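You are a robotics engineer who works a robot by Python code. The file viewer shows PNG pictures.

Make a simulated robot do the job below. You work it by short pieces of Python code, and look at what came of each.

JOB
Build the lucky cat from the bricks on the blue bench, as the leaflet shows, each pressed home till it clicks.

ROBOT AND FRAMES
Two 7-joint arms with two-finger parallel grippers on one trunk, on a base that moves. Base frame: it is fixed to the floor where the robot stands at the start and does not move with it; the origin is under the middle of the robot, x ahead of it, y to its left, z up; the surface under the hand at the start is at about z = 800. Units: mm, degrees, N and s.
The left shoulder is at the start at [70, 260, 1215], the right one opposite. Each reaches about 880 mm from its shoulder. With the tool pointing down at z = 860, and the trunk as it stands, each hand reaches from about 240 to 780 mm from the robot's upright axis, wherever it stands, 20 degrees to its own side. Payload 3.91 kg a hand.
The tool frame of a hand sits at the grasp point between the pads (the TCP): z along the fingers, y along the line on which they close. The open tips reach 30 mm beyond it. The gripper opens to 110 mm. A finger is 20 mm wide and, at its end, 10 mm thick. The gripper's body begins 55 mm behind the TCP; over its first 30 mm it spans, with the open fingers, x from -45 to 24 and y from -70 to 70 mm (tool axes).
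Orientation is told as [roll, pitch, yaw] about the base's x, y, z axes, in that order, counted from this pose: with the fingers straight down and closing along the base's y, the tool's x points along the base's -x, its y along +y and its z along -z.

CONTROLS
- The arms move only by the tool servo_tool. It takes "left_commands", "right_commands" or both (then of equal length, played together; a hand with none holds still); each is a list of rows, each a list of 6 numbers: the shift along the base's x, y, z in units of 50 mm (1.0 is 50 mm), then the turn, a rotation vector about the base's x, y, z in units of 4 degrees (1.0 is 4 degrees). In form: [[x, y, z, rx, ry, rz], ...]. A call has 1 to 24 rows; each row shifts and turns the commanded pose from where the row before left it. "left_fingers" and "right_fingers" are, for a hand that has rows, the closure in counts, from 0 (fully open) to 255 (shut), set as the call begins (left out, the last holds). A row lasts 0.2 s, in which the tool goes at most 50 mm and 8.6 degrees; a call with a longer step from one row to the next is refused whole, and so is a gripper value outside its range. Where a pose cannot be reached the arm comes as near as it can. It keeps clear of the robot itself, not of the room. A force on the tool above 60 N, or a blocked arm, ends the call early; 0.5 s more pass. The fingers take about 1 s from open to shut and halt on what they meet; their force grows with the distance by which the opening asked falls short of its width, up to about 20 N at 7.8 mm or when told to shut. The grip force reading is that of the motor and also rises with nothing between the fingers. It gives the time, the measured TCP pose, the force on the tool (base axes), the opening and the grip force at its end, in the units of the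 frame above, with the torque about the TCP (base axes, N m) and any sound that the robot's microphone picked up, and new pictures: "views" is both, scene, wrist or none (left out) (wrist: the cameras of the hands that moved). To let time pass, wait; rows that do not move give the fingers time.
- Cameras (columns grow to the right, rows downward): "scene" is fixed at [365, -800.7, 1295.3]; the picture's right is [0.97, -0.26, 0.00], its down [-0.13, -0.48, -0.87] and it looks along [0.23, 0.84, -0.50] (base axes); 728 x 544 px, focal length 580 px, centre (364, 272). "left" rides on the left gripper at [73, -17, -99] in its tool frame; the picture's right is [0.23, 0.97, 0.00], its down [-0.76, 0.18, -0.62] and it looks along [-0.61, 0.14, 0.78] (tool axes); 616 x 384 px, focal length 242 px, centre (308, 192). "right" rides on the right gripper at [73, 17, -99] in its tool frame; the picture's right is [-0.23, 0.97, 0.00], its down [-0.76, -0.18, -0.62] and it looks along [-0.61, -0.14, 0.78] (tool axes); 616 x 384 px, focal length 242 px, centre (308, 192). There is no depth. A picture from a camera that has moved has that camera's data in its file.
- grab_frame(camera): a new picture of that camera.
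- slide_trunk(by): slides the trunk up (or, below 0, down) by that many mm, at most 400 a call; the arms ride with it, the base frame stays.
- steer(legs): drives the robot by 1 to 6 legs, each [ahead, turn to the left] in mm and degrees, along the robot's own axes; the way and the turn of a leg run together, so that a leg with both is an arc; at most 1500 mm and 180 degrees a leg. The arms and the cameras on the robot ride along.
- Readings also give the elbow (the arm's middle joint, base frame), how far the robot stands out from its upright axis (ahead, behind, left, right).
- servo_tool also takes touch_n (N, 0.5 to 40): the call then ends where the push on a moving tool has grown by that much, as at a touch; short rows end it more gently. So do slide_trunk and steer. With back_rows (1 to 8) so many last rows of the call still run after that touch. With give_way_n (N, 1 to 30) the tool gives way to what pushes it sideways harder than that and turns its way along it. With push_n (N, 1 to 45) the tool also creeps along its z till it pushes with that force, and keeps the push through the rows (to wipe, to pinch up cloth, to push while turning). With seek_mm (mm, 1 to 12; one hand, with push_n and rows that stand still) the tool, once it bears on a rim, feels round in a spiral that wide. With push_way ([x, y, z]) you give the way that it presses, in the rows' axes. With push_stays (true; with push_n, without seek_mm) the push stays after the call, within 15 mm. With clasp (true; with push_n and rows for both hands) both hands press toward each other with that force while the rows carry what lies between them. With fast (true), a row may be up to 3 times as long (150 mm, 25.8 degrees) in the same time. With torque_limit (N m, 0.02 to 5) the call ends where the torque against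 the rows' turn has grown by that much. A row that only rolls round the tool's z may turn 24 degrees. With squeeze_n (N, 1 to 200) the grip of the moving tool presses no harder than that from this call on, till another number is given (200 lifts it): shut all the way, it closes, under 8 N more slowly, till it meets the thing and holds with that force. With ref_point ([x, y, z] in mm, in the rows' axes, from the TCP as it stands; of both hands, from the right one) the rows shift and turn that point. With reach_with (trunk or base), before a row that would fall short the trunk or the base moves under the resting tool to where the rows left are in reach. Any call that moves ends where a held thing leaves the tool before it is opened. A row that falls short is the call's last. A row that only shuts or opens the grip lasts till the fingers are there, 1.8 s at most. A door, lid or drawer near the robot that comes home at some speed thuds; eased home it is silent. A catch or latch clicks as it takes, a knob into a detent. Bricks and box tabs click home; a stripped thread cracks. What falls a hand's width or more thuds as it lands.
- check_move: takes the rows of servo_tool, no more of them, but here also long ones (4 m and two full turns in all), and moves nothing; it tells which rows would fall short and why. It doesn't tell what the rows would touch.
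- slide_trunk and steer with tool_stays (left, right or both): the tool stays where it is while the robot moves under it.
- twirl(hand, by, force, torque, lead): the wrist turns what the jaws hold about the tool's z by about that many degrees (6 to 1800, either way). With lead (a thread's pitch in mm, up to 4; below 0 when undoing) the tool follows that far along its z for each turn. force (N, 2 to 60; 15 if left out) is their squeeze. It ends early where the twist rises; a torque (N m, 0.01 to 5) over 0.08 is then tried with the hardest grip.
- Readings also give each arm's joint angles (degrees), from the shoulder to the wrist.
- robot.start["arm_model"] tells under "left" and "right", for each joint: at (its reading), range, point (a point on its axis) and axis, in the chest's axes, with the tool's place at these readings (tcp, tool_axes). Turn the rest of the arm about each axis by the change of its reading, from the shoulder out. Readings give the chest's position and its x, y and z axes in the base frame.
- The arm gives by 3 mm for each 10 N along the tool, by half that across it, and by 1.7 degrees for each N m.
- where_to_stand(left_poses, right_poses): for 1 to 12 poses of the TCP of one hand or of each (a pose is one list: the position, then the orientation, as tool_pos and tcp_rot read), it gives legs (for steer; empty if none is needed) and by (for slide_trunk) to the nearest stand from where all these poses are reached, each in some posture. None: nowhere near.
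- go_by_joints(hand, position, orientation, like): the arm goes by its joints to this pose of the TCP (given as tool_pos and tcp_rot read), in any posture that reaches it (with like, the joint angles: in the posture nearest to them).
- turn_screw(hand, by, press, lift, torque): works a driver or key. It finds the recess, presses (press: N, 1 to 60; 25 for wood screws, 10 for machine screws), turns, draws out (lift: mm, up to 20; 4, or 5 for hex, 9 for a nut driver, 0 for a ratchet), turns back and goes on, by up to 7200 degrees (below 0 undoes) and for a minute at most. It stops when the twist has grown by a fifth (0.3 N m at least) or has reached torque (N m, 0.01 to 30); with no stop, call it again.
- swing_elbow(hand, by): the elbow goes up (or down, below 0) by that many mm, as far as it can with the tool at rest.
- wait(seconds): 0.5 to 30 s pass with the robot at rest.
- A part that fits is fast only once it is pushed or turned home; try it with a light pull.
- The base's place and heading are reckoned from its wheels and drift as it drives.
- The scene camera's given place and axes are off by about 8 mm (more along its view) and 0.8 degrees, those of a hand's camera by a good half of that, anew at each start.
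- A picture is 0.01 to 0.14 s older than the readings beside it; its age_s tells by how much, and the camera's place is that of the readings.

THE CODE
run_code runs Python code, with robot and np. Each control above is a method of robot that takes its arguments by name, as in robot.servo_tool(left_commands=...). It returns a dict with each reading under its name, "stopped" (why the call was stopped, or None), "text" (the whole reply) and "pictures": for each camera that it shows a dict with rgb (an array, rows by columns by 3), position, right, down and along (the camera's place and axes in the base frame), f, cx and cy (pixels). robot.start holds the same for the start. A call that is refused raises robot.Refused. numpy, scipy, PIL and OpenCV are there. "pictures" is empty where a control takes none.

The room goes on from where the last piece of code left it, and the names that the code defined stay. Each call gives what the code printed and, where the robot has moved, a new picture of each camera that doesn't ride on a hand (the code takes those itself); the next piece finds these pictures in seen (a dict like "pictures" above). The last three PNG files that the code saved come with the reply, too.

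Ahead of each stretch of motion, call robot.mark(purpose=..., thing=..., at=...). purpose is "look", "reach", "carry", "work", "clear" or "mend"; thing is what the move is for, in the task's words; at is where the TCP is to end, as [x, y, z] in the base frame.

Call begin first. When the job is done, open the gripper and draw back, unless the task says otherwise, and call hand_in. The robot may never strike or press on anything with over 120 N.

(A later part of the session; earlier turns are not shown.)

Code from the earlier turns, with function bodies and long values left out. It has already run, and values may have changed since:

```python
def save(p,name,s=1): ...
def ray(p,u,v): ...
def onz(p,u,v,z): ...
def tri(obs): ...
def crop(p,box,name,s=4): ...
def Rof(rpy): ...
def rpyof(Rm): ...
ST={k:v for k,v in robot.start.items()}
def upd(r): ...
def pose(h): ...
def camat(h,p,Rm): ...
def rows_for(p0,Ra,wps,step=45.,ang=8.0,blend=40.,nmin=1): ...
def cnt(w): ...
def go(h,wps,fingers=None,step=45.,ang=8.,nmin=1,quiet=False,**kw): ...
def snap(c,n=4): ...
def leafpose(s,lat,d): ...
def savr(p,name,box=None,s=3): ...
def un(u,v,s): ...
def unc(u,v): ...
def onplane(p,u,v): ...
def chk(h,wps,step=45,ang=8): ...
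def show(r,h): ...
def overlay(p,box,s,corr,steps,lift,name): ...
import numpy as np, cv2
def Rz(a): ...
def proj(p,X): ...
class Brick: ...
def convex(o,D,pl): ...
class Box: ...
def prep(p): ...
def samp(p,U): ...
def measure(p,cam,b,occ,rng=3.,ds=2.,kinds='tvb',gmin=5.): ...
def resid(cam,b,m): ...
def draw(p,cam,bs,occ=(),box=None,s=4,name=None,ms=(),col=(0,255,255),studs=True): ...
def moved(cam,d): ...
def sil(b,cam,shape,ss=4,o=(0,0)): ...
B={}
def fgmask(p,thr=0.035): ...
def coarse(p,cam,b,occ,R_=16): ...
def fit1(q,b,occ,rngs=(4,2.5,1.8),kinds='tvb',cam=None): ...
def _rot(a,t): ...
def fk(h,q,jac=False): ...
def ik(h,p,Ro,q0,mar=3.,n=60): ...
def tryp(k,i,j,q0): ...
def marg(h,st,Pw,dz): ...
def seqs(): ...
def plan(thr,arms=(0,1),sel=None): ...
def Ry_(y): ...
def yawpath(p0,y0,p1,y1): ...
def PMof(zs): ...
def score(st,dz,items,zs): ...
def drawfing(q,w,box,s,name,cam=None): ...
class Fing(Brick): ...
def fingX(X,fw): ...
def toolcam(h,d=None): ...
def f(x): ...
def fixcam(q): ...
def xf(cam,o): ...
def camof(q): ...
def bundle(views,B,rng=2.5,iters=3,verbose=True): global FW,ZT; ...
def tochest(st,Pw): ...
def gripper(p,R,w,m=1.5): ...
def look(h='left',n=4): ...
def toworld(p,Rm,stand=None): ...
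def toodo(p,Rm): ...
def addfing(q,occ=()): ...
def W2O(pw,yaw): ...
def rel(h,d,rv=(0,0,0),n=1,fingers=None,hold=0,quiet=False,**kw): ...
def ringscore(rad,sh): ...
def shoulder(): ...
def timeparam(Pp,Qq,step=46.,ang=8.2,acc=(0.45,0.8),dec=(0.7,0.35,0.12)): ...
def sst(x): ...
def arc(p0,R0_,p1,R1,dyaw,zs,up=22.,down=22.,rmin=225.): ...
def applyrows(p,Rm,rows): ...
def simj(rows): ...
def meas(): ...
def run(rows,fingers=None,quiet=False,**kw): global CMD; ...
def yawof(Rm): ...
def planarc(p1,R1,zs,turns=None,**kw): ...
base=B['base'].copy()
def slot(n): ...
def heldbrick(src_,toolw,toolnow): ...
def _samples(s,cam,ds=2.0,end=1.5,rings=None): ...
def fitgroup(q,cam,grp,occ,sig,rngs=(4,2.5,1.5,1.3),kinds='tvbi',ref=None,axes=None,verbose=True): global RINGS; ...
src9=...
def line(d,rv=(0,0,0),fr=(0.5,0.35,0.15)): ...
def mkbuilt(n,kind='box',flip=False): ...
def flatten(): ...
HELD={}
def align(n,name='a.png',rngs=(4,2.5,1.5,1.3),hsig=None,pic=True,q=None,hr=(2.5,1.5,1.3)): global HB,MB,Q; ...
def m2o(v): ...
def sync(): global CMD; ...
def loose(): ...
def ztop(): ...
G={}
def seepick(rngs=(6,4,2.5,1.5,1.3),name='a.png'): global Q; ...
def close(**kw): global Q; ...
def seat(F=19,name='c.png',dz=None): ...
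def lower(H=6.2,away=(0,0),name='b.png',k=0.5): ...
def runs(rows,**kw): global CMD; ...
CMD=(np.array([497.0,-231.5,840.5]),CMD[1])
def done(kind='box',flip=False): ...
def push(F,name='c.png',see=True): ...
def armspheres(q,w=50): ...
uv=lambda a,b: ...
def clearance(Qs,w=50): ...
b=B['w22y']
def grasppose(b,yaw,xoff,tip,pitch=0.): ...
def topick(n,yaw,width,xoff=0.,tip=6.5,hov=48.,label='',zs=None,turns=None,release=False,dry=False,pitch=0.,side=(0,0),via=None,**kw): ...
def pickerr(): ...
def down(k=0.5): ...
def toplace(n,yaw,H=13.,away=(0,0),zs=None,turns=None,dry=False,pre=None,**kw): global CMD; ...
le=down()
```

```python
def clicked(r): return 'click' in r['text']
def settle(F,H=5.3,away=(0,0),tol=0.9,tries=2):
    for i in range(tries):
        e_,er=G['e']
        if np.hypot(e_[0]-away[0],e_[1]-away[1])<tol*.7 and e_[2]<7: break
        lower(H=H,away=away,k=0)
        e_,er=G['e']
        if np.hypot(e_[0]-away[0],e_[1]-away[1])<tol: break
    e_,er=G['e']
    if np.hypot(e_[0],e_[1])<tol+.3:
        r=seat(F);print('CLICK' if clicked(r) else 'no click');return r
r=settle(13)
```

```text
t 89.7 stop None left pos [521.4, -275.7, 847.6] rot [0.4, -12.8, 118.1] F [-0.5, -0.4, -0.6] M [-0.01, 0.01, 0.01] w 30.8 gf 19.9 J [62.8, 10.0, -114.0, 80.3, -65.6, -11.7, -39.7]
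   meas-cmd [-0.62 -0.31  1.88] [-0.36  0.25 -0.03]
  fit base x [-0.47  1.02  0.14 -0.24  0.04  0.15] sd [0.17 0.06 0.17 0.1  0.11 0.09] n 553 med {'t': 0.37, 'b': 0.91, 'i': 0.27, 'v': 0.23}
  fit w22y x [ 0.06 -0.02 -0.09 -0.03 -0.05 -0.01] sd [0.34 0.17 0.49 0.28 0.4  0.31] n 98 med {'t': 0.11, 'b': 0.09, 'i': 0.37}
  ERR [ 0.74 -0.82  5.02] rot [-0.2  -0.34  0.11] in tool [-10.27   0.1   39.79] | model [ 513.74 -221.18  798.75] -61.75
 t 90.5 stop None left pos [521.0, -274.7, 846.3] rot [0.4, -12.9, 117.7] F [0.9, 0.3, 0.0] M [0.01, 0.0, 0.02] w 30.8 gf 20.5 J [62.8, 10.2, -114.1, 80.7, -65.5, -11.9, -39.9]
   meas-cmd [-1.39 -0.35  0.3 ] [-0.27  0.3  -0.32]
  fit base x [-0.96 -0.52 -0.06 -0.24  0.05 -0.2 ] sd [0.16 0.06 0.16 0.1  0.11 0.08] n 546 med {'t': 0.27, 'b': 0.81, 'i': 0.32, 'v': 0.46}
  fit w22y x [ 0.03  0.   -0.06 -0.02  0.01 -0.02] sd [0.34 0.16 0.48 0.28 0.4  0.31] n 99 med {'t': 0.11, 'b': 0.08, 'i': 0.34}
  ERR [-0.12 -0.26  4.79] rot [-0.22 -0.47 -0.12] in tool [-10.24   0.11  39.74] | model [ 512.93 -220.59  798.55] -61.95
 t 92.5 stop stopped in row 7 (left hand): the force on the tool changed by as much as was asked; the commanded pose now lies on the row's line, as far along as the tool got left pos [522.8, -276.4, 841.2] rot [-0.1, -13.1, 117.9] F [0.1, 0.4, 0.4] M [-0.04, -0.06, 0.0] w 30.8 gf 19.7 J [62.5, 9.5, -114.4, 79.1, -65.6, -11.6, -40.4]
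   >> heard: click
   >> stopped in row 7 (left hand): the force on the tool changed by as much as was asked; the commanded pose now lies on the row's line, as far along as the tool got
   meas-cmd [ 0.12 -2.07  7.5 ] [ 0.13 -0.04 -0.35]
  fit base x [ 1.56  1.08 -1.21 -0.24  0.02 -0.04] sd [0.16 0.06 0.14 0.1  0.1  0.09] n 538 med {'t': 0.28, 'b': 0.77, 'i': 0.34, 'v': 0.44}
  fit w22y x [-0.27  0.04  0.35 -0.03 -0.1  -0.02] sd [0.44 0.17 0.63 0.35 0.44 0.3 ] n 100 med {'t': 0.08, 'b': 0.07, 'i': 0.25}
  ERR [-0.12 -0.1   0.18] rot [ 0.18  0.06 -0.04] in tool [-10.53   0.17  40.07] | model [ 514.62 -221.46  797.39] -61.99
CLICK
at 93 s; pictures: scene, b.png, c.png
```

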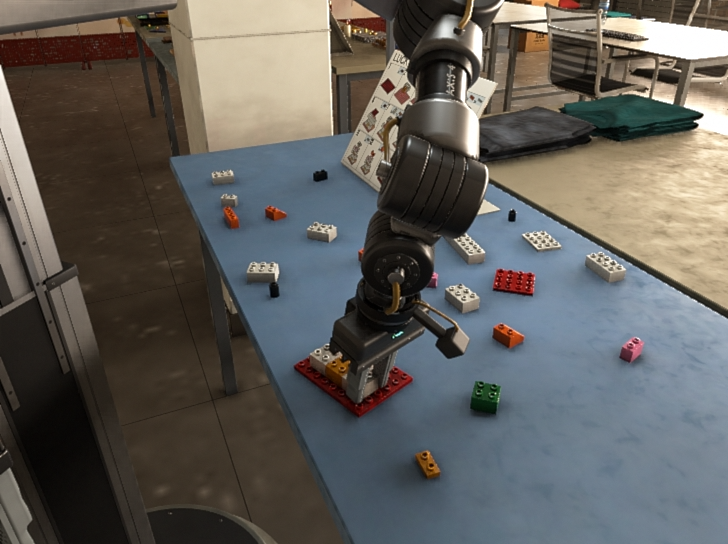

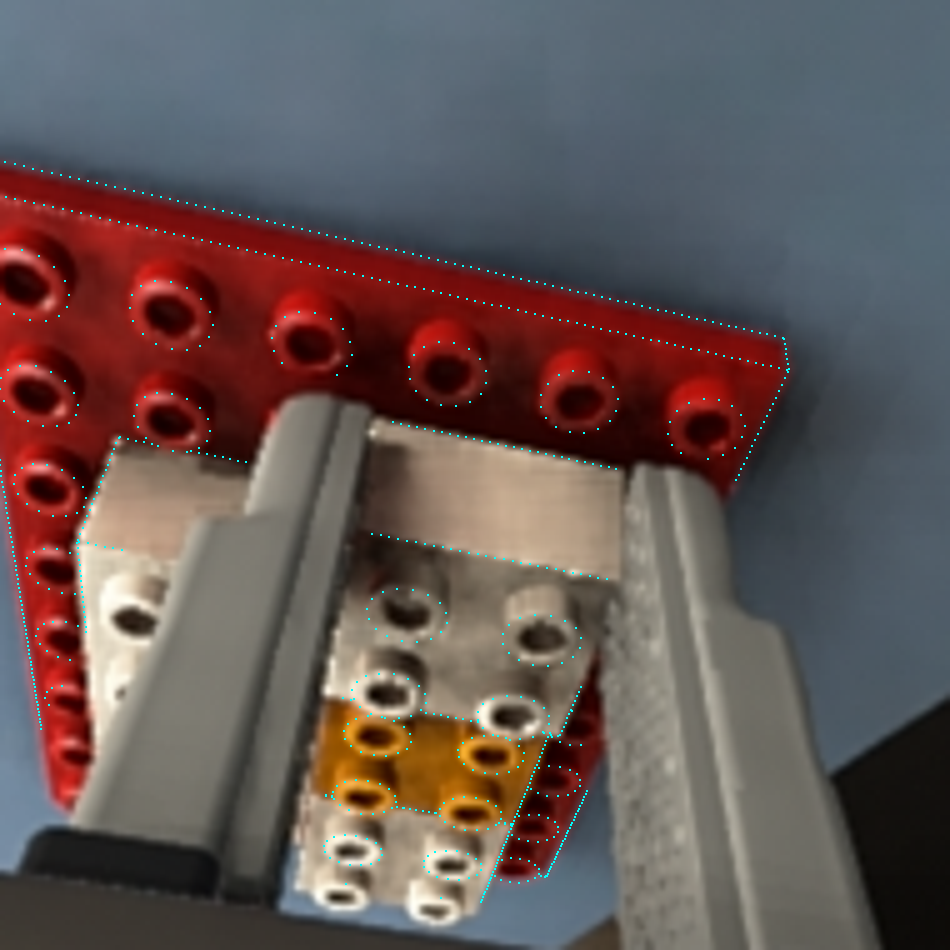

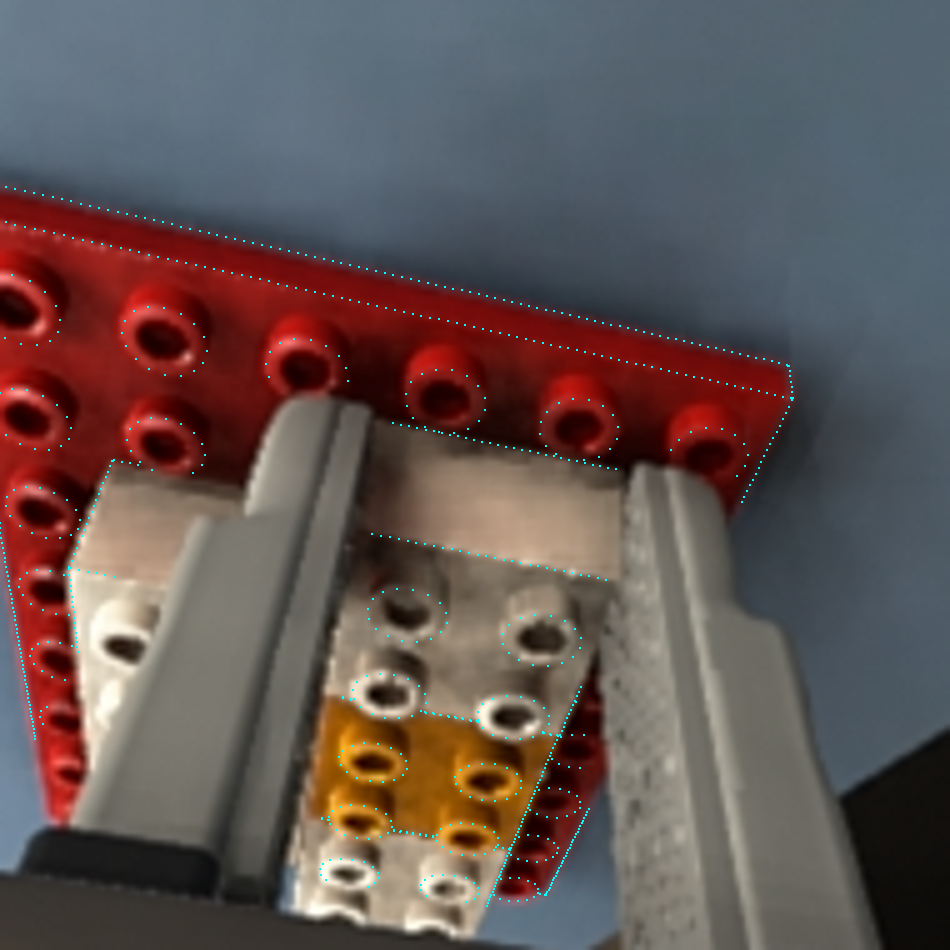

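```python
def fetch(n,yaw,width,label,xlim=(-2.5,2.5),zlim=1.8,**kw):
    if not topick(n,yaw,width,label=label,**kw): return False
    if np.abs(pickerr()[:2]).max()>12 or abs(G['eyaw'])>8: print('check the pick');return False
    le=down()
    if not(xlim[0]<le[0]<xlim[1] and abs(le[1])<4 and abs(le[2])<zlim):
        run(line(pickerr(),fr=(.7,.3)));seepick((3,2.5,1.5,1.3),'b.png');le=G['in']-G['want'];print('  left over',le)
    if xlim[0]<le[0]<xlim[1] and abs(le[1])<4 and abs(le[2])<zlim: close();return True
    return False
def bring(n,yaw,away,H=30,**kw):
    if not toplace(n,yaw,H=H,away=tuple(2.5*np.array(away)),**kw): return False
    e_,er=G['e']
    if np.abs(er).max()<2.5 and np.abs(e_[:2]).max()<8: lower(away=tuple(1.4*np.array(away)),H=6.3);return True
    return False
done()
if fetch('o22',B['o22'].yaw,48,'orange 2x2 brick',xoff=-12,xlim=(-2,0.8),release=True,up=26):
    bring('o22',base.yaw+180,(1,1))
```

```text
plan: rows 12 fast False dyaw -7 ikerr 0.1 end J [  59.   70. -122.  114.  -34.  -30.  -89.] | every row is in reach
  leaflet clearance (135.3, 14, 19) J at grasp [  53.   65. -123.  105.  -26.  -28.  -91.] j7 max 91.0
 t 96.0 stop None left pos [627.8, 56.5, 883.9] rot [0.1, -0.1, 111.0] F [0.2, -0.3, -0.5] M [0.01, 0.03, -0.01] w 47.5 gf 0.0 J [59.4, 70.3, -121.7, 114.0, -34.0, -30.3, -88.5]
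   meas-cmd [-1.37 -0.32  0.75] [ 0.06  0.13 -0.22]
  fit o22 x [ 0.46 -0.29 -0.19 -0.01  0.01  0.14] sd [0.3  0.09 0.5  0.15 0.15 0.39] n 173 med {'t': 0.28, 'b': 0.32, 'i': 0.23, 'v': 0.14}
  brick in tool [-12.75  -1.04  85.21] yaw err -0.55 world [625.65  70.52 798.46] 111.5
 t 97.2 stop None left pos [628.1, 56.0, 835.1] rot [0.2, -0.1, 111.5] F [0.4, -0.6, -0.2] M [-0.01, 0.02, -0.01] w 47.5 gf 0.1 J [53.0, 65.1, -121.7, 105.1, -26.6, -28.3, -91.2]
   meas-cmd [-1.35 -1.65  0.66] [ 0.02  0.22 -0.27]
  fit o22 x [ 0.61  0.37 -0.51 -0.04  0.03 -0.05] sd [0.26 0.09 0.35 0.15 0.14 0.31] n 170 med {'t': 0.36, 'b': 0.11, 'i': 0.29, 'v': 0.11}
  brick in tool [-12.97  -0.11  36.47] yaw err 0.32 world [624.97  70.42 798.14] 111.3
  left over [-0.97 -0.11 -0.03]
 t 98.2 stop None left pos [628.4, 56.0, 834.9] rot [0.2, -0.1, 111.5] F [0.3, -1.1, 0.3] M [0.01, 0.02, -0.02] w 30.4 gf 20.3 J [52.9, 65.0, -121.6, 105.0, -26.6, -28.3, -91.2]
   meas-cmd [-1.05 -1.65  0.46] [ 0.02  0.22 -0.27]
  fit o22 x [-0.46 -0.06  0.23  0.03  0.51  0.06] sd [0.29 0.15 0.39 0.28 0.41 0.31] n 105 med {'t': 0.29, 'b': 0.08, 'i': 0.19}
  held [-13.34  -0.08  36.81]
plan: rows 12 fast False dyaw 6 ikerr 0.5 end J [  64.   20. -111.   94.  -61.  -26.  -41.] | every row is in reach
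  leaflet clearance (142.8, 0, 19) j7 max 90.0
 t 101.1 stop None left pos [557.6, -273.2, 873.5] rot [-0.1, 0.0, 117.6] F [0.3, 0.3, 0.1] M [-0.01, -0.03, 0.03] w 30.4 gf 20.4 J [64.4, 19.9, -111.1, 93.8, -61.2, -25.8, -40.5]
   meas-cmd [-1.76 -2.19  1.64] [ 0.05 -0.09 -0.27]
  fit base x [1.07 2.36 0.12 0.01 0.08 1.32] sd [0.21 0.12 0.3  0.14 0.14 0.14] n 363 med {'t': 0.31, 'b': 0.26, 'i': 0.39, 'v': 0.46}
  fit o22 x [-0.22  0.07  0.39  0.02  0.58 -0.05] sd [0.34 0.15 0.47 0.28 0.43 0.31] n 103 med {'t': 0.14, 'b': 0.12, 'i': 0.21}
  ERR [ 3.23 -1.74 31.08] rot [ 0.07 -1.27 -1.57] in tool [-13.44  -0.01  37.34] | model [ 516.41 -222.14  798.83] -60.68
 t 102.5 stop None left pos [559.5, -271.5, 848.2] rot [0.0, 0.0, 119.3] F [-0.5, -0.6, 0.7] M [-0.01, -0.03, -0.01] w 30.4 gf 19.7 J [61.9, 19.5, -111.6, 89.5, -58.0, -26.1, -43.1]
   meas-cmd [-1.36 -2.35  1.11] [ 0.   -0.   -0.14]
  fit base x [-0.15  0.43 -1.41  0.04 -0.04 -0.13] sd [0.23 0.11 0.27 0.14 0.14 0.19] n 238 med {'t': 0.26, 'b': 0.19, 'i': 0.35, 'v': 0.36}
  fit o22 x [-0.11 -0.02  0.08  0.01 -0.4   0.03] sd [0.33 0.14 0.45 0.28 0.43 0.3 ] n 104 med {'t': 0.15, 'b': 0.08, 'i': 0.18}
  ERR [1.76 0.61 6.8 ] rot [ 0.04 -0.78  0.11] in tool [-13.63  -0.04  37.33] | model [ 516.8  -221.71  797.19] -60.81
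at 103 s; pictures: scene, a.png, b.png
```

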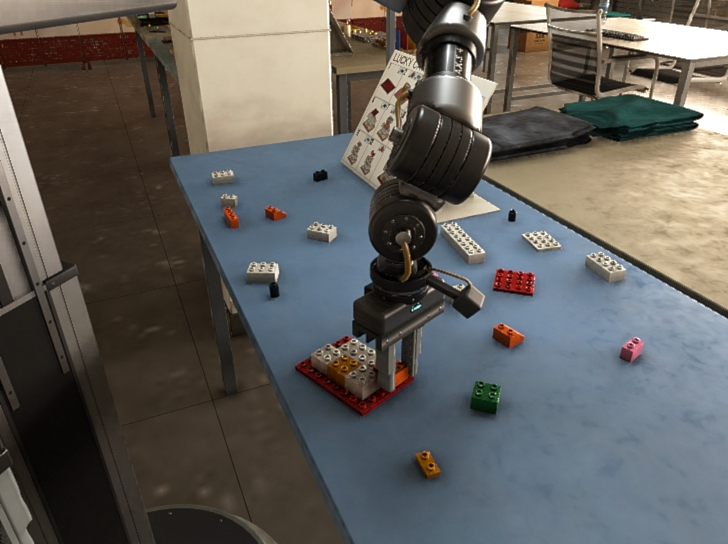

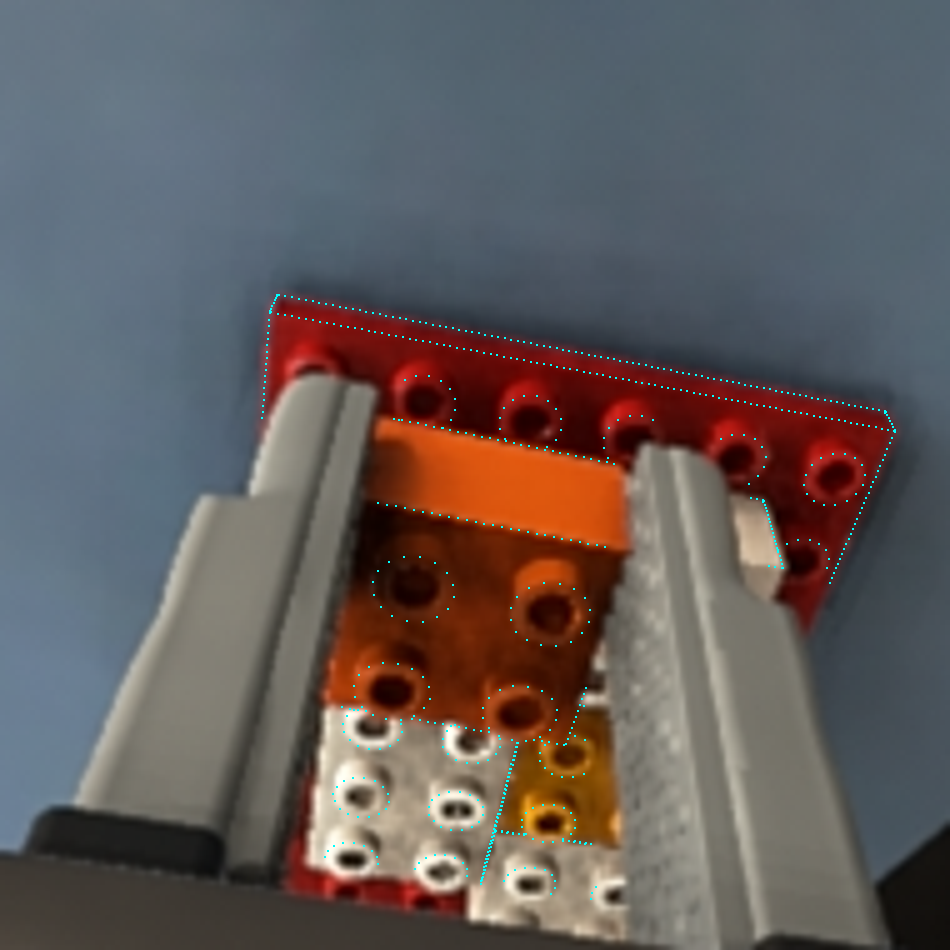

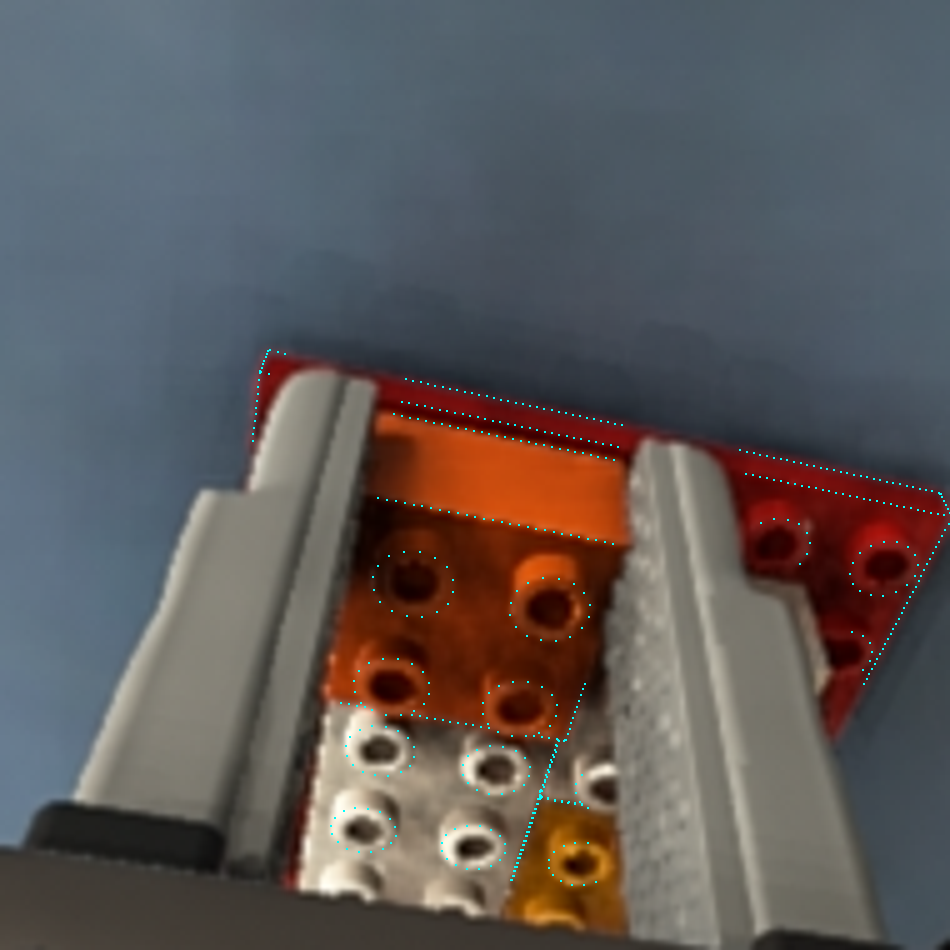

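```python
CMD=(CMD[0]+[-1.2,-1.5,1.0],CMD[1])
r=settle(13,away=(-0.3,-0.1))
```

```text
t 103.4 stop None left pos [558.7, -268.2, 847.2] rot [0.0, 0.0, 119.3] F [-0.2, 0.0, -0.2] M [-0.04, 0.0, 0.02] w 30.4 gf 20.0 J [61.6, 19.5, -111.7, 89.7, -57.9, -26.5, -43.0]
   meas-cmd [0.66 0.99 0.61] [ 0.   -0.   -0.03]
  fit base x [-0.7   0.83 -0.9   0.01 -0.02  0.12] sd [0.19 0.1  0.24 0.14 0.14 0.18] n 253 med {'t': 0.2, 'b': 0.12, 'i': 0.36, 'v': 0.33}
  fit o22 x [-0.06  0.04  0.1   0.02 -0.01 -0.02] sd [0.33 0.14 0.46 0.28 0.43 0.3 ] n 104 med {'t': 0.16, 'b': 0.12, 'i': 0.17}
  ERR [-0.28 -0.15  5.38] rot [ 0.09 -0.75  0.04] in tool [-13.69   0.01  37.43] | model [ 517.12 -220.77  797.74] -60.69
 t 105.6 stop stopped in row 9 (left hand): the force on the tool changed by as much as was asked; the commanded pose now lies on the row's line, as far along as the tool got left pos [557.9, -269.5, 841.3] rot [0.0, -0.1, 119.3] F [0.5, -0.3, 0.5] M [0.07, 0.03, 0.02] w 30.4 gf 20.4 J [61.1, 19.2, -111.8, 88.4, -57.4, -26.3, -43.8]
   >> heard: click
   >> stopped in row 9 (left hand): the force on the tool changed by as much as was asked; the commanded pose now lies on the row's line, as far along as the tool got
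   meas-cmd [-0.4  -0.14  7.09] [0.09 0.05 0.01]
  fit base x [-0.04 -1.3  -0.54  0.05  0.   -0.11] sd [0.2  0.11 0.25 0.14 0.14 0.19] n 246 med {'t': 0.26, 'b': 0.14, 'i': 0.32, 'v': 0.39}
  fit o22 x [-0.46  0.04  0.39 -0.06 -1.3  -0.01] sd [0.7  0.17 0.93 0.36 0.69 0.31] n 86 med {'t': 0.16, 'i': 0.24}
  ERR [-0.94  0.16 -0.78] rot [0.02 0.73 0.22] in tool [-14.42   0.06  37.51] | model [ 516.03 -221.31  798.1 ] -60.8
CLICK
at 106 s; pictures: scene, b.png, c.png
```

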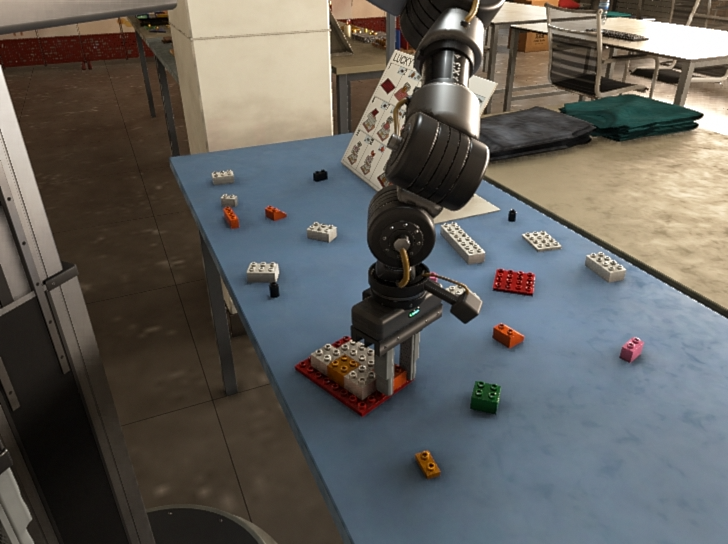

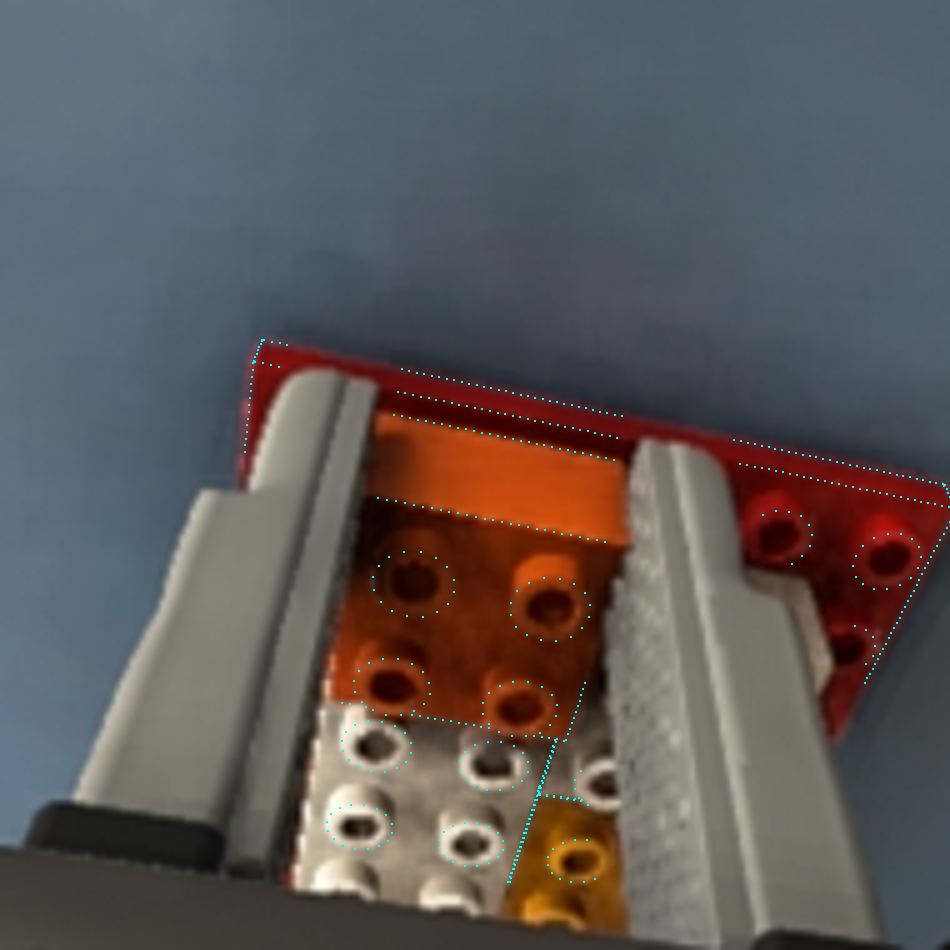

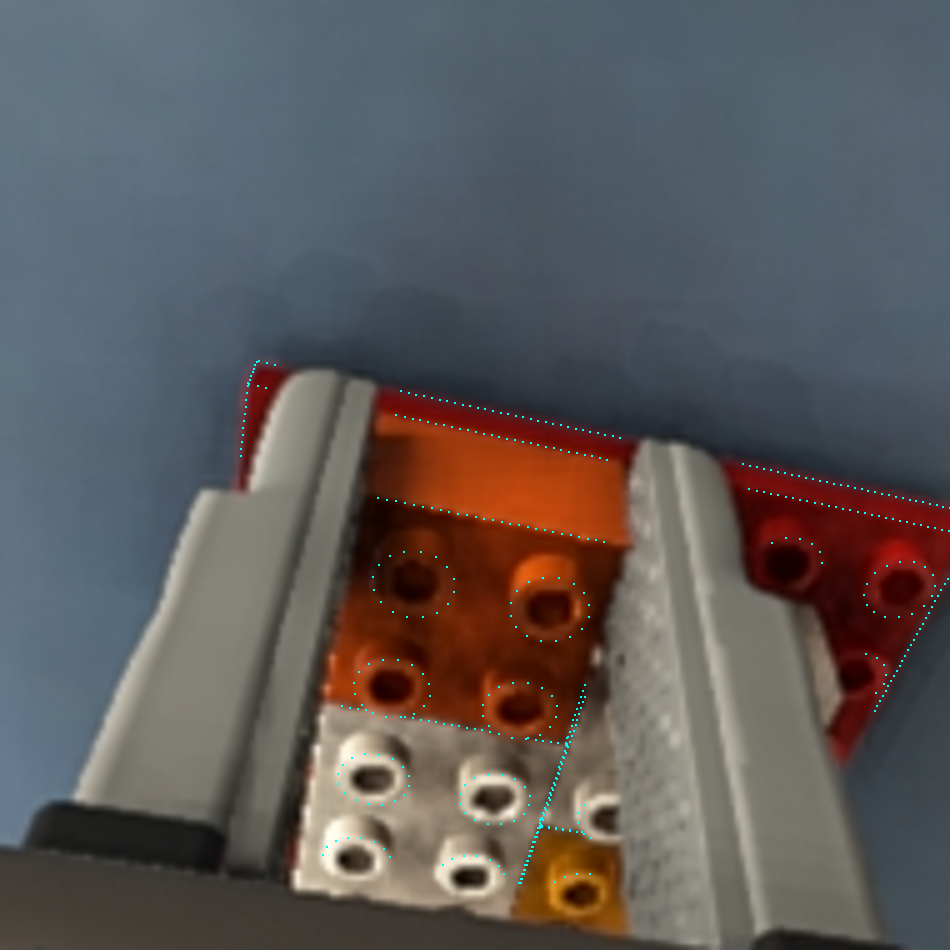

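```python
src10=src9[src9.index('def align'):src9.index('def m2o')].replace("HELD['b'].c=Rt.T@(hb.c-pt);HELD['b'].R=Rt.T@hb.R","hin=Rt.T@(hb.c-pt)").replace("HELD['b'].c,'| model'","hin,'| model'")
exec(src10)
_run0=run
def run(rows,fingers=None,quiet=False,**kw):
    global CMD
    r=_run0(rows,fingers,True,**kw)
    err=pose('left')[0]-CMD[0]
    if not quiet:
        print(' t',r['time_s'],'pos',r['left_tool_pos'],r['left_tcp_rot'],'F',r['left_ft_force'],'w',r['left_gripper_width'],'j7',r['left_joint angles'][6],'lag',err)
        for l in r['text'].split('\n'):
            if not l.startswith(('time_s','left_','right_','trunk travel','robot x','stands out','chest ','left joints allow','right joints allow')): print('   >>',l[:150])
    if not r['stopped'] and np.linalg.norm(r['left_ft_force'])<2.5: CMD=(CMD[0]+0.15*np.clip(err,-3,3),CMD[1])
    return r
done()
if fetch('w23w',B['w23w'].yaw,48,'white 2x3 brick',tip=7.5,release=42,up=26):
    toplace('w23a',base.yaw+90,H=12)
```

```text
plan: rows 9 fast False dyaw -17 ikerr 0.2 end J [  69.   49. -117.   93.  -48.  -16.  -86.] | every row is in reach
  leaflet clearance (235.5, 11, 19) J at grasp [  64.   45. -117.   85.  -42.  -14.  -90.] j7 max 90.0
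 t 108.5 pos [722.9, -105.4, 883.9] [0.0, 0.2, 101.9] F [-0.4, 0.2, 0.4] w 47.7 j7 -86.2 lag [ 0.27  0.14 -0.24]
  fit w23w x [ 1.19  0.14 -0.07 -0.02 -0.01 -0.02] sd [0.21 0.08 0.38 0.15 0.14 0.21] n 222 med {'t': 0.14, 'b': 0.35, 'i': 0.21, 'v': 0.2}
  brick in tool [-1.39  1.4  84.56] yaw err -0.2 world [ 723.38 -102.2   798.58] 102.2
 t 109.7 pos [722.3, -104.2, 836.8] [0.1, 0.1, 101.9] F [0.1, -0.3, 0.2] w 47.7 j7 -90.1 lag [ 0.72  0.31 -0.24]
  fit w23w x [ 1.22  0.27 -0.45 -0.02  0.   -0.02] sd [0.18 0.07 0.25 0.14 0.14 0.16] n 217 med {'t': 0.17, 'b': 0.23, 'i': 0.15, 'v': 0.15}
  brick in tool [-0.13  0.94 38.33] yaw err -0.09 world [ 723.25 -102.2   798.21] 102.2
  left over [-0.13  0.94  0.83]
 t 110.7 pos [722.3, -104.2, 836.7] [0.1, 0.1, 101.9] F [-0.7, 0.7, 0.3] w 30.8 j7 -90.1 lag [ 0.61  0.26 -0.3 ]
  fit w23w x [-0.08 -0.11 -0.02  0.04 -0.09 -0.1 ] sd [0.17 0.08 0.26 0.26 0.29 0.19] n 168 med {'t': 0.25, 'b': 0.1, 'i': 0.15, 'v': 0.12}
  held [-0.23 -0.11 38.32]
plan: rows 13 fast False dyaw -73 ikerr 0.4 end J [  67.   21. -124.  109.  -55.  -33. -117.] | every row is in reach
  leaflet clearance (237.8, 0, 19) j7 max 117.0
 t 113.7 pos [514.0, -204.5, 873.8] [0.1, 0.2, 28.9] F [0.1, -0.4, 0.3] w 30.8 j7 -117.6 lag [ 0.39  0.67 -0.77]
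  fit base x [ 1.78  1.1  -0.92 -0.08 -0.03  0.24] sd [0.04 0.05 0.11 0.1  0.09 0.05] n 1036 med {'t': 0.38, 'b': 0.09, 'i': 0.2, 'v': 0.31}
  fit w23w x [-0.09  0.07 -0.    0.02  0.09 -0.03] sd [0.18 0.08 0.28 0.26 0.28 0.19] n 166 med {'t': 0.15, 'b': 0.06, 'i': 0.15, 'v': 0.14}
  ERR [-1.45  0.84 11.22] rot [-0.07 -0.17 -0.42] in tool [-0.3  -0.05 38.31] | model [ 517.91 -222.35  797.76] -60.56
at 114 s; pictures: scene, b.png, a.png
```

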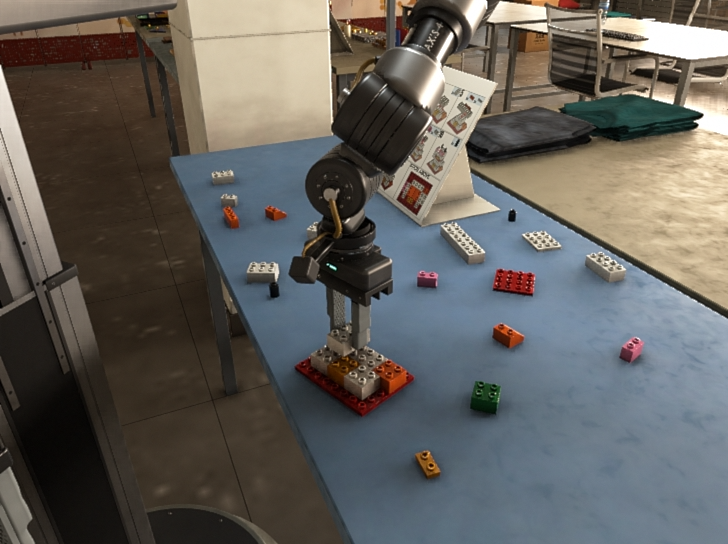

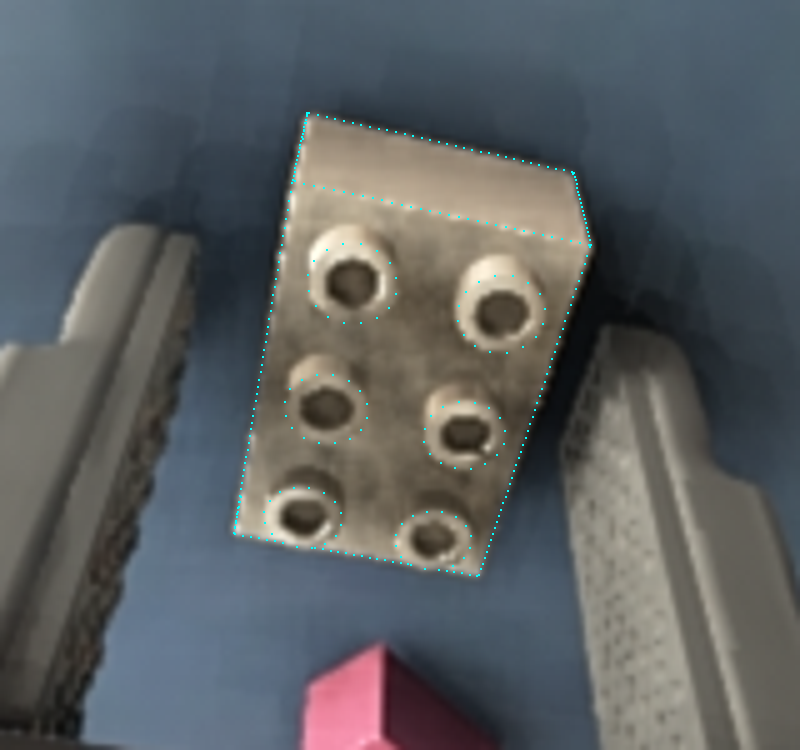

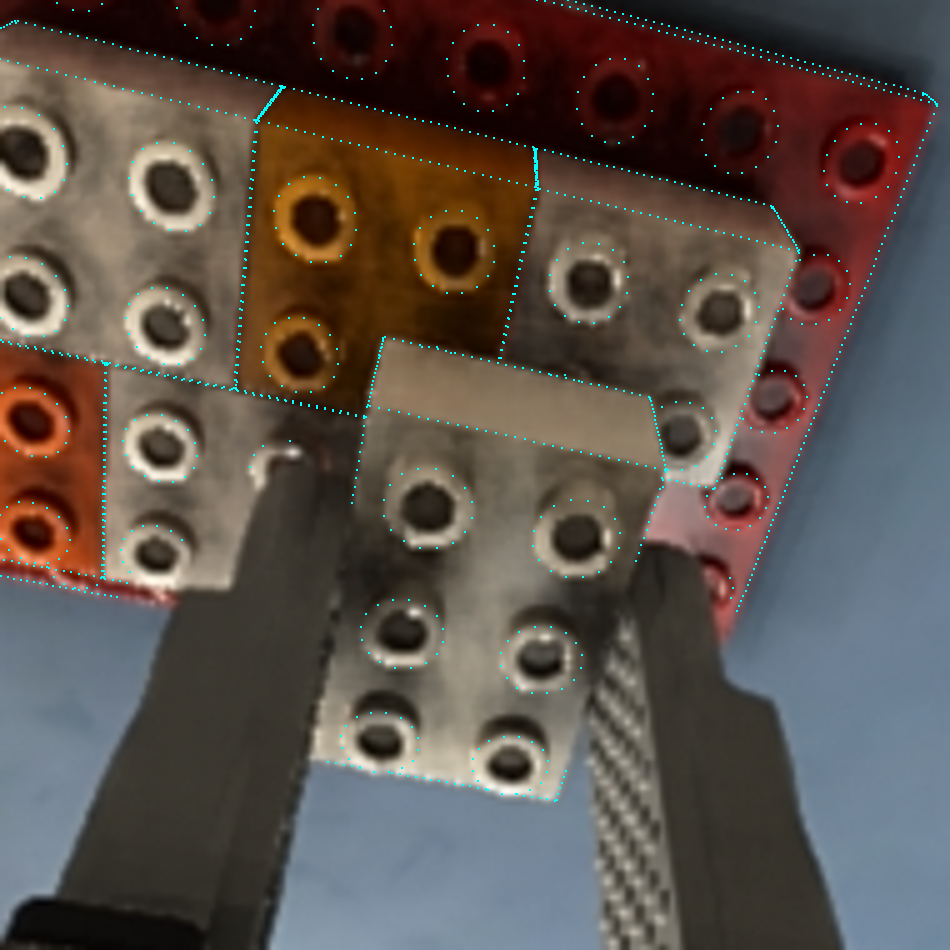

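```python
r=settle(20,H=5.6)
```

```text
t 114.6 pos [514.2, -206.2, 869.1] [0.0, 0.2, 29.3] F [-0.4, -1.1, -0.1] w 30.8 j7 -117.8 lag [0.56 0.55 0.27]
  fit base x [-0.64 -0.1  -0.59 -0.05 -0.02  0.07] sd [0.04 0.05 0.1  0.1  0.09 0.05] n 1008 med {'t': 0.35, 'b': 0.13, 'i': 0.21, 'v': 0.3}
  fit w23w x [-0.1   0.05  0.01  0.04  0.07 -0.02] sd [0.18 0.08 0.27 0.26 0.29 0.19] n 166 med {'t': 0.14, 'b': 0.1, 'i': 0.17, 'v': 0.07}
  ERR [ 0.62 -0.69  6.77] rot [-0.1  -0.19  0.08] in tool [-0.32 -0.07 38.33] | model [ 517.52 -221.86  798.08] -60.48
 t 115.4 pos [513.7, -205.3, 867.2] [-0.1, 0.3, 29.4] F [-0.9, 0.5, 0.1] w 30.8 j7 -118.1 lag [-0.32  0.48 -0.5 ]
  fit base x [ 0.98 -0.35 -0.3  -0.04  0.02 -0.01] sd [0.04 0.05 0.1  0.1  0.09 0.05] n 1013 med {'t': 0.39, 'b': 0.1, 'i': 0.22, 'v': 0.34}
  fit w23w x [-0.09  0.07 -0.01  0.04  0.09  0.01] sd [0.18 0.08 0.27 0.26 0.28 0.2 ] n 166 med {'t': 0.17, 'b': 0.06, 'i': 0.16, 'v': 0.06}
  ERR [-1.44 -0.08  4.59] rot [-0.17 -0.2   0.13] in tool [-0.3  -0.05 38.31] | model [ 517.67 -222.89  798.35] -60.49
at 115 s; pictures: scene, b.png
```

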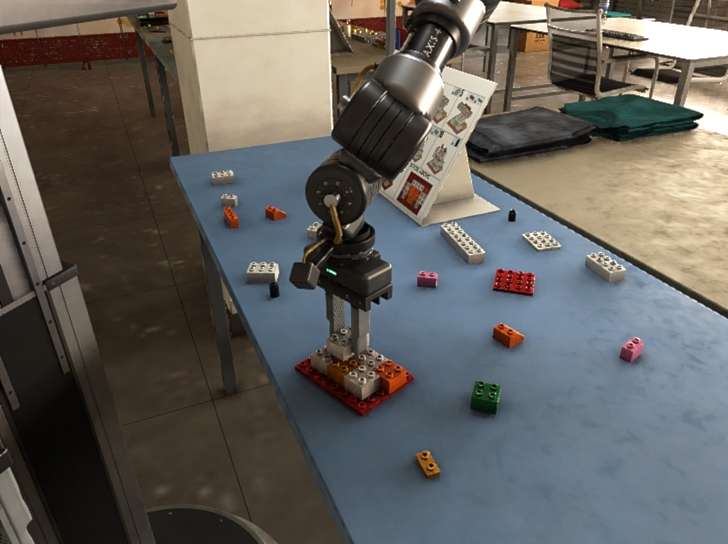

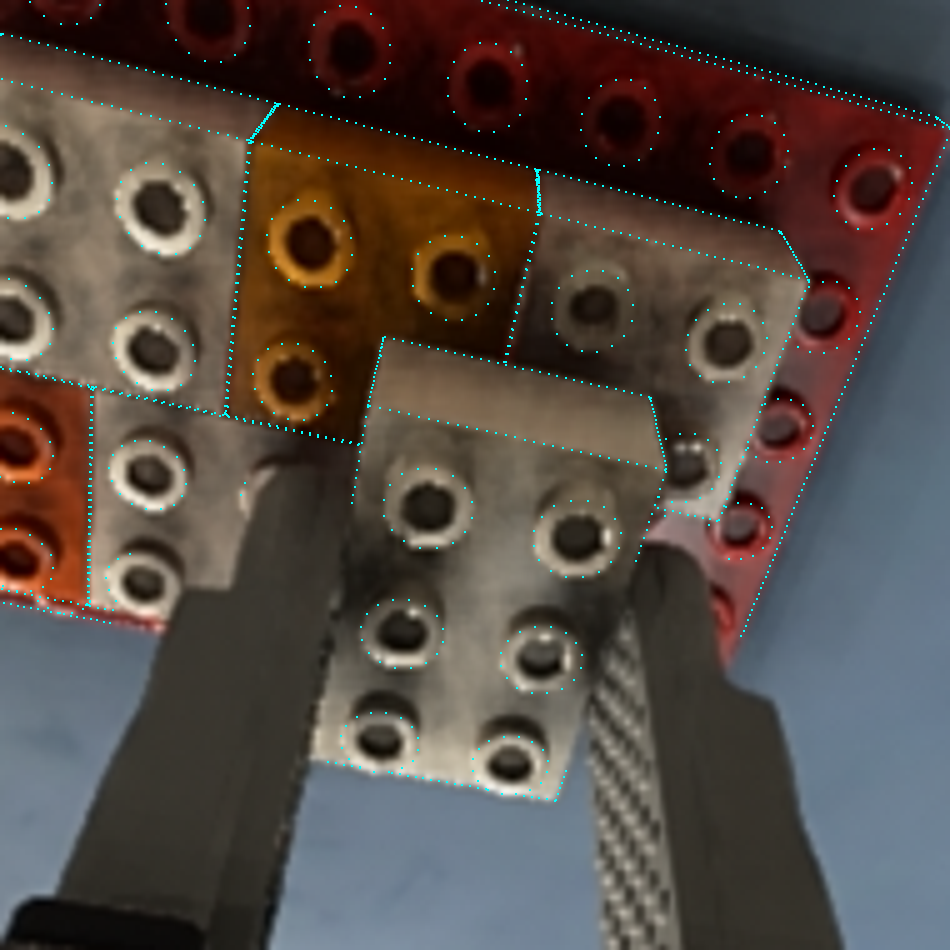

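```python
def seat(F=19,name='c.png',g=0.8):
    e_,er=G['e'];robot.mark(purpose='work',thing=G['label'],at=[float(x) for x in CMD[0]-[0,0,e_[2]]])
    d1=max(0.0,e_[2]-5.0);n=int(np.ceil((e_[2]-d1+F*.33+3.5)/1.5))
    r=runs(line(m2o([-g*e_[0],-g*e_[1],-d1]),(0,0,-er[2]),fr=(1,))+line([0,0,-1.5*n],fr=[1/n]*n),touch_n=F)
    G['e']=align(G['slot'],name=name,rngs=(3,2.5,1.5,1.3),hsig=[1,.5,1.5,.4,1.5,.4],hr=(3,2.5,1.5,1.3));return r
r=seat(20)
```

```text
t 118.0 pos [515.0, -205.6, 861.4] [0.0, 0.1, 29.1] F [0.2, -0.6, -0.4] w 30.8 j7 -119.6 lag [0.4  1.08 8.77]
   >> heard: click
   >> stopped in row 10 (left hand): the force on the tool changed by as much as was asked; the commanded pose now lies on the row's line, as far along as t
  fit base x [-1.06  0.47 -0.64 -0.04  0.07 -0.03] sd [0.04 0.05 0.1  0.09 0.08 0.05] n 980 med {'t': 0.34, 'b': 0.09, 'i': 0.23, 'v': 0.26}
  fit w23w x [-0.16  0.07 -0.46 -0.03  0.25  0.04] sd [0.2  0.08 0.3  0.31 0.31 0.19] n 165 med {'t': 0.11, 'b': 0.08, 'i': 0.15, 'v': 0.05}
  ERR [-0.09  0.17 -0.23] rot [-0.32 -0.19 -0.25] in tool [-0.33 -0.04 37.86] | model [ 517.51 -221.71  798.  ] -60.52
at 118 s; pictures: scene, c.png
```

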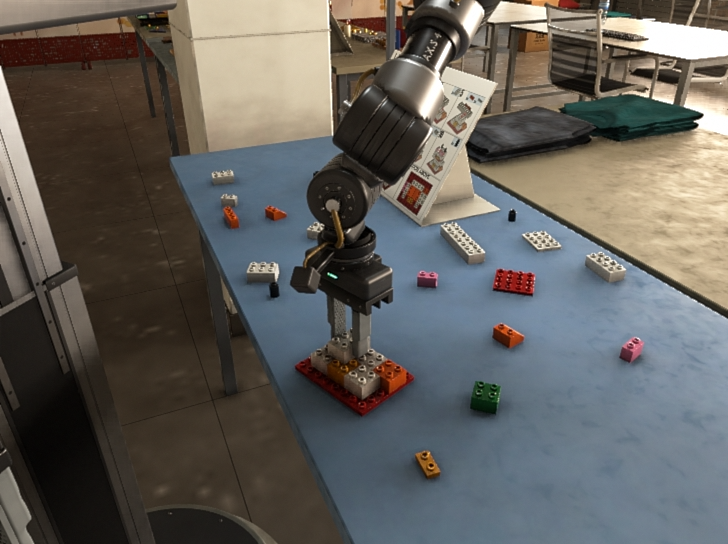

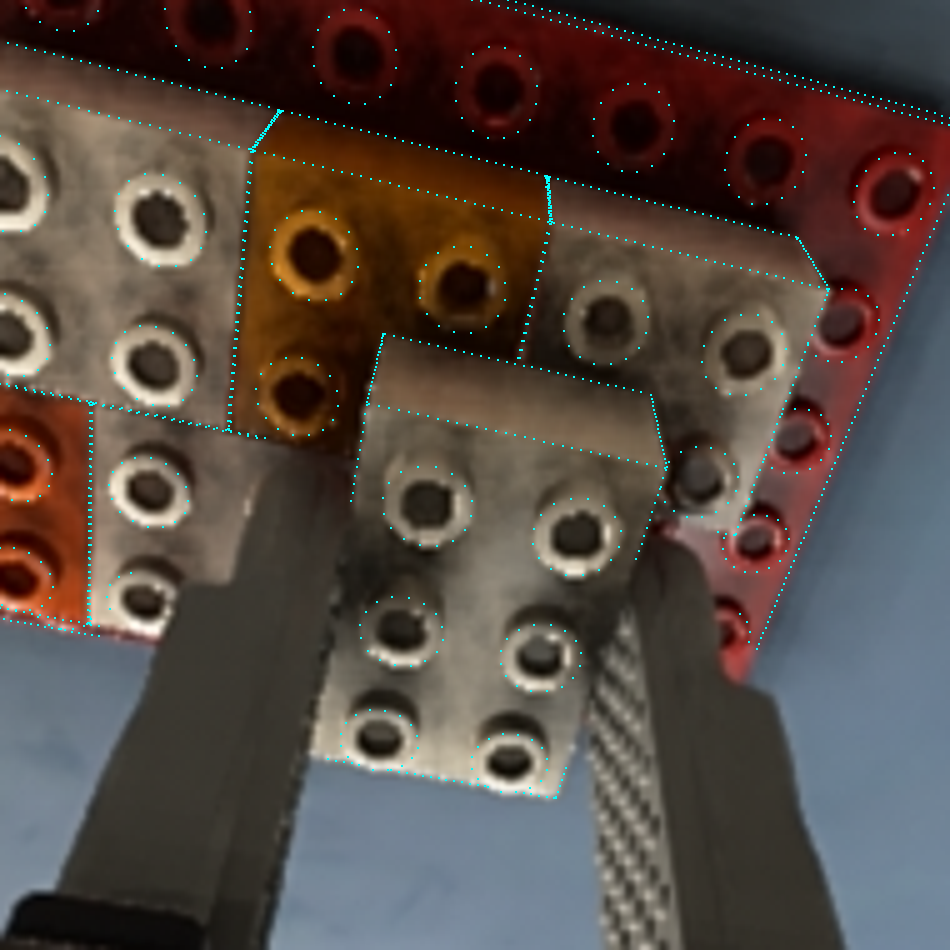

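```python
done()
for n,yaw in(('w23y',B['w23y'].yaw-90),('w23z',B['w23z'].yaw-90),('w23x',B['w23x'].yaw+90)):
    print(n,yaw);topick(n,yaw,64,dry=True,up=26)
```

```text
w23y 50.02095145885065
plan: rows 14 fast False dyaw 21 ikerr 0.1 end J [  55.   83. -141.  116.   -5.  -30. -172.] | every row is in reach
  leaflet clearance (156.9, 9, 41) J at grasp [  49.   73. -143.  107.    3.  -28. -168.] j7 max 173.0
w23z 71.88404340956282
plan: rows 12 fast False dyaw 42 ikerr 0.4 end J [  35.   61. -127.  131.   -3.  -64. -139.] | every row is in reach
  leaflet clearance (240.5, 14, 5) J at grasp [  32.   57. -126.  121.   -1.  -59. -139.] j7 max 139.0
w23x -85.42437313935639
plan: rows 24 fast True dyaw 245 ikerr 0.4 end J [ -31.   61. -133.   48.   65.  -10.   70.] | every row is in reach
  leaflet clearance (12.5, 11, 35) J at grasp [ -34.   53. -129.   31.   59.   -7.   80.] j7 max 114.0
at 118 s; pictures: scene
```

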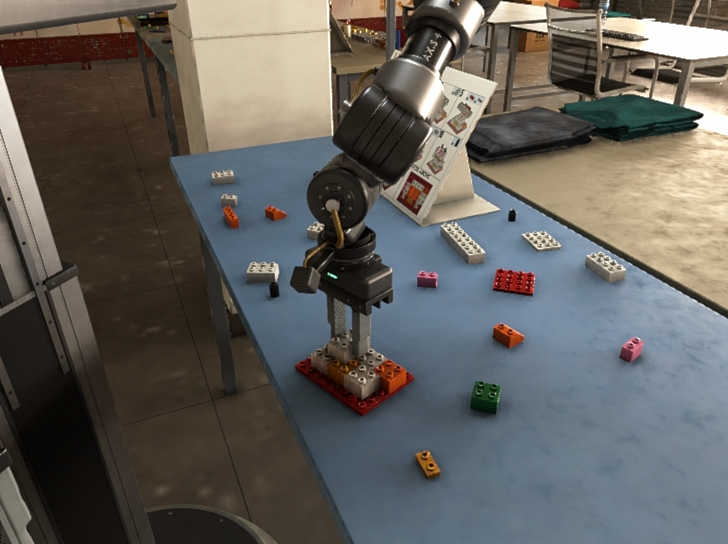

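```python
if fetch('w23z',B['w23z'].yaw-90,64,'white 2x3 brick',tip=7.5,release=42,up=26):
    bring('w23b',base.yaw+180,(1,0))
```

```text
plan: rows 12 fast False dyaw 42 ikerr 0.4 end J [  35.   61. -127.  131.   -3.  -64. -139.] | every row is in reach
  leaflet clearance (240.6, 14, 5) J at grasp [  32.   57. -126.  121.   -1.  -59. -139.] j7 max 139.0
 t 121.7 pos [433.8, 64.4, 883.6] [0.0, -0.1, 71.2] F [-0.2, -0.1, 0.1] w 63.4 j7 -138.5 lag [ 0.64  0.73 -0.55]
  fit w23z x [-0.18 -0.55 -0.02 -0.02  0.01  0.86] sd [0.09 0.18 0.36 0.14 0.15 0.24] n 225 med {'t': 0.11, 'b': 0.36, 'i': 0.18, 'v': 0.27}
  brick in tool [ 0.24  0.93 85.59] yaw err -1.35 world [434.19  65.51 798.64] 162.7
 t 122.9 pos [434.3, 64.8, 836.6] [0.1, -0.2, 72.7] F [-0.6, 0.4, -0.1] w 63.4 j7 -139.0 lag [1.42 0.89 0.62]
  fit w23z x [-0.48 -0.92 -0.44 -0.03  0.02  0.76] sd [0.07 0.16 0.23 0.14 0.14 0.21] n 222 med {'t': 0.13, 'b': 0.42, 'i': 0.16, 'v': 0.09}
  brick in tool [-0.22  1.24 38.36] yaw err 0.15 world [434.59  65.76 798.21] 162.6
  left over [-0.22  1.24  0.86]
 t 124.0 pos [434.5, 64.5, 836.5] [0.1, -0.2, 72.7] F [-0.5, 0.4, 0.9] w 46.6 j7 -139.0 lag [1.41 0.46 0.43]
  fit w23z x [-0.17 -0.09 -0.07  0.07 -0.36 -0.06] sd [0.18 0.08 0.26 0.26 0.33 0.24] n 186 med {'t': 0.2, 'b': 0.32, 'i': 0.22, 'v': 0.11}
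  held [-0.48 -0.11 38.28]
plan: rows 13 fast False dyaw 46 ikerr 0.4 end J [  63.   23. -110.  105.  -66.  -31.  -31.] | every row is in reach
  leaflet clearance (244.0, 5, 5) j7 max 139.0
 t 127.0 pos [530.8, -235.8, 893.6] [0.2, 0.1, 119.2] F [0.4, 0.0, 0.0] w 46.6 j7 -31.1 lag [-1.5   0.32  1.06]
  fit base x [-0.18 -1.3  -0.57 -0.06 -0.05 -0.2 ] sd [0.06 0.05 0.15 0.11 0.11 0.07] n 765 med {'t': 0.31, 'b': 0.1, 'i': 0.23, 'v': 0.11}
  fit w23z x [-0.03  0.06  0.39  0.02  0.95 -0.08] sd [0.17 0.08 0.27 0.26 0.34 0.23] n 183 med {'t': 0.23, 'b': 0.17, 'i': 0.23, 'v': 0.14}
  ERR [ 1.84  1.31 30.52] rot [-0.   -0.63  0.1 ] in tool [-0.29 -0.05 38.68] | model [ 516.32 -222.18  798.08] -60.72
 t 128.6 pos [530.7, -235.5, 870.1] [0.1, 0.0, 119.1] F [-0.1, -0.2, 0.0] w 46.6 j7 -35.3 lag [0.09 0.33 1.62]
  fit base x [ 0.17  1.4  -0.21 -0.07  0.06  0.05] sd [0.06 0.04 0.12 0.1  0.1  0.07] n 716 med {'t': 0.34, 'b': 0.11, 'i': 0.22, 'v': 0.27}
  fit w23z x [-0.05  0.04  0.3   0.03  0.74 -0.03] sd [0.17 0.08 0.27 0.25 0.32 0.23] n 182 med {'t': 0.19, 'b': 0.07, 'i': 0.24, 'v': 0.14}
  ERR [ 1.95 -0.36  6.95] rot [-0.1  -0.47  0.07] in tool [-0.35 -0.08 38.58] | model [ 517.58 -221.64  798.46] -60.67
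at 129 s; pictures: scene, a.png, b.png
```

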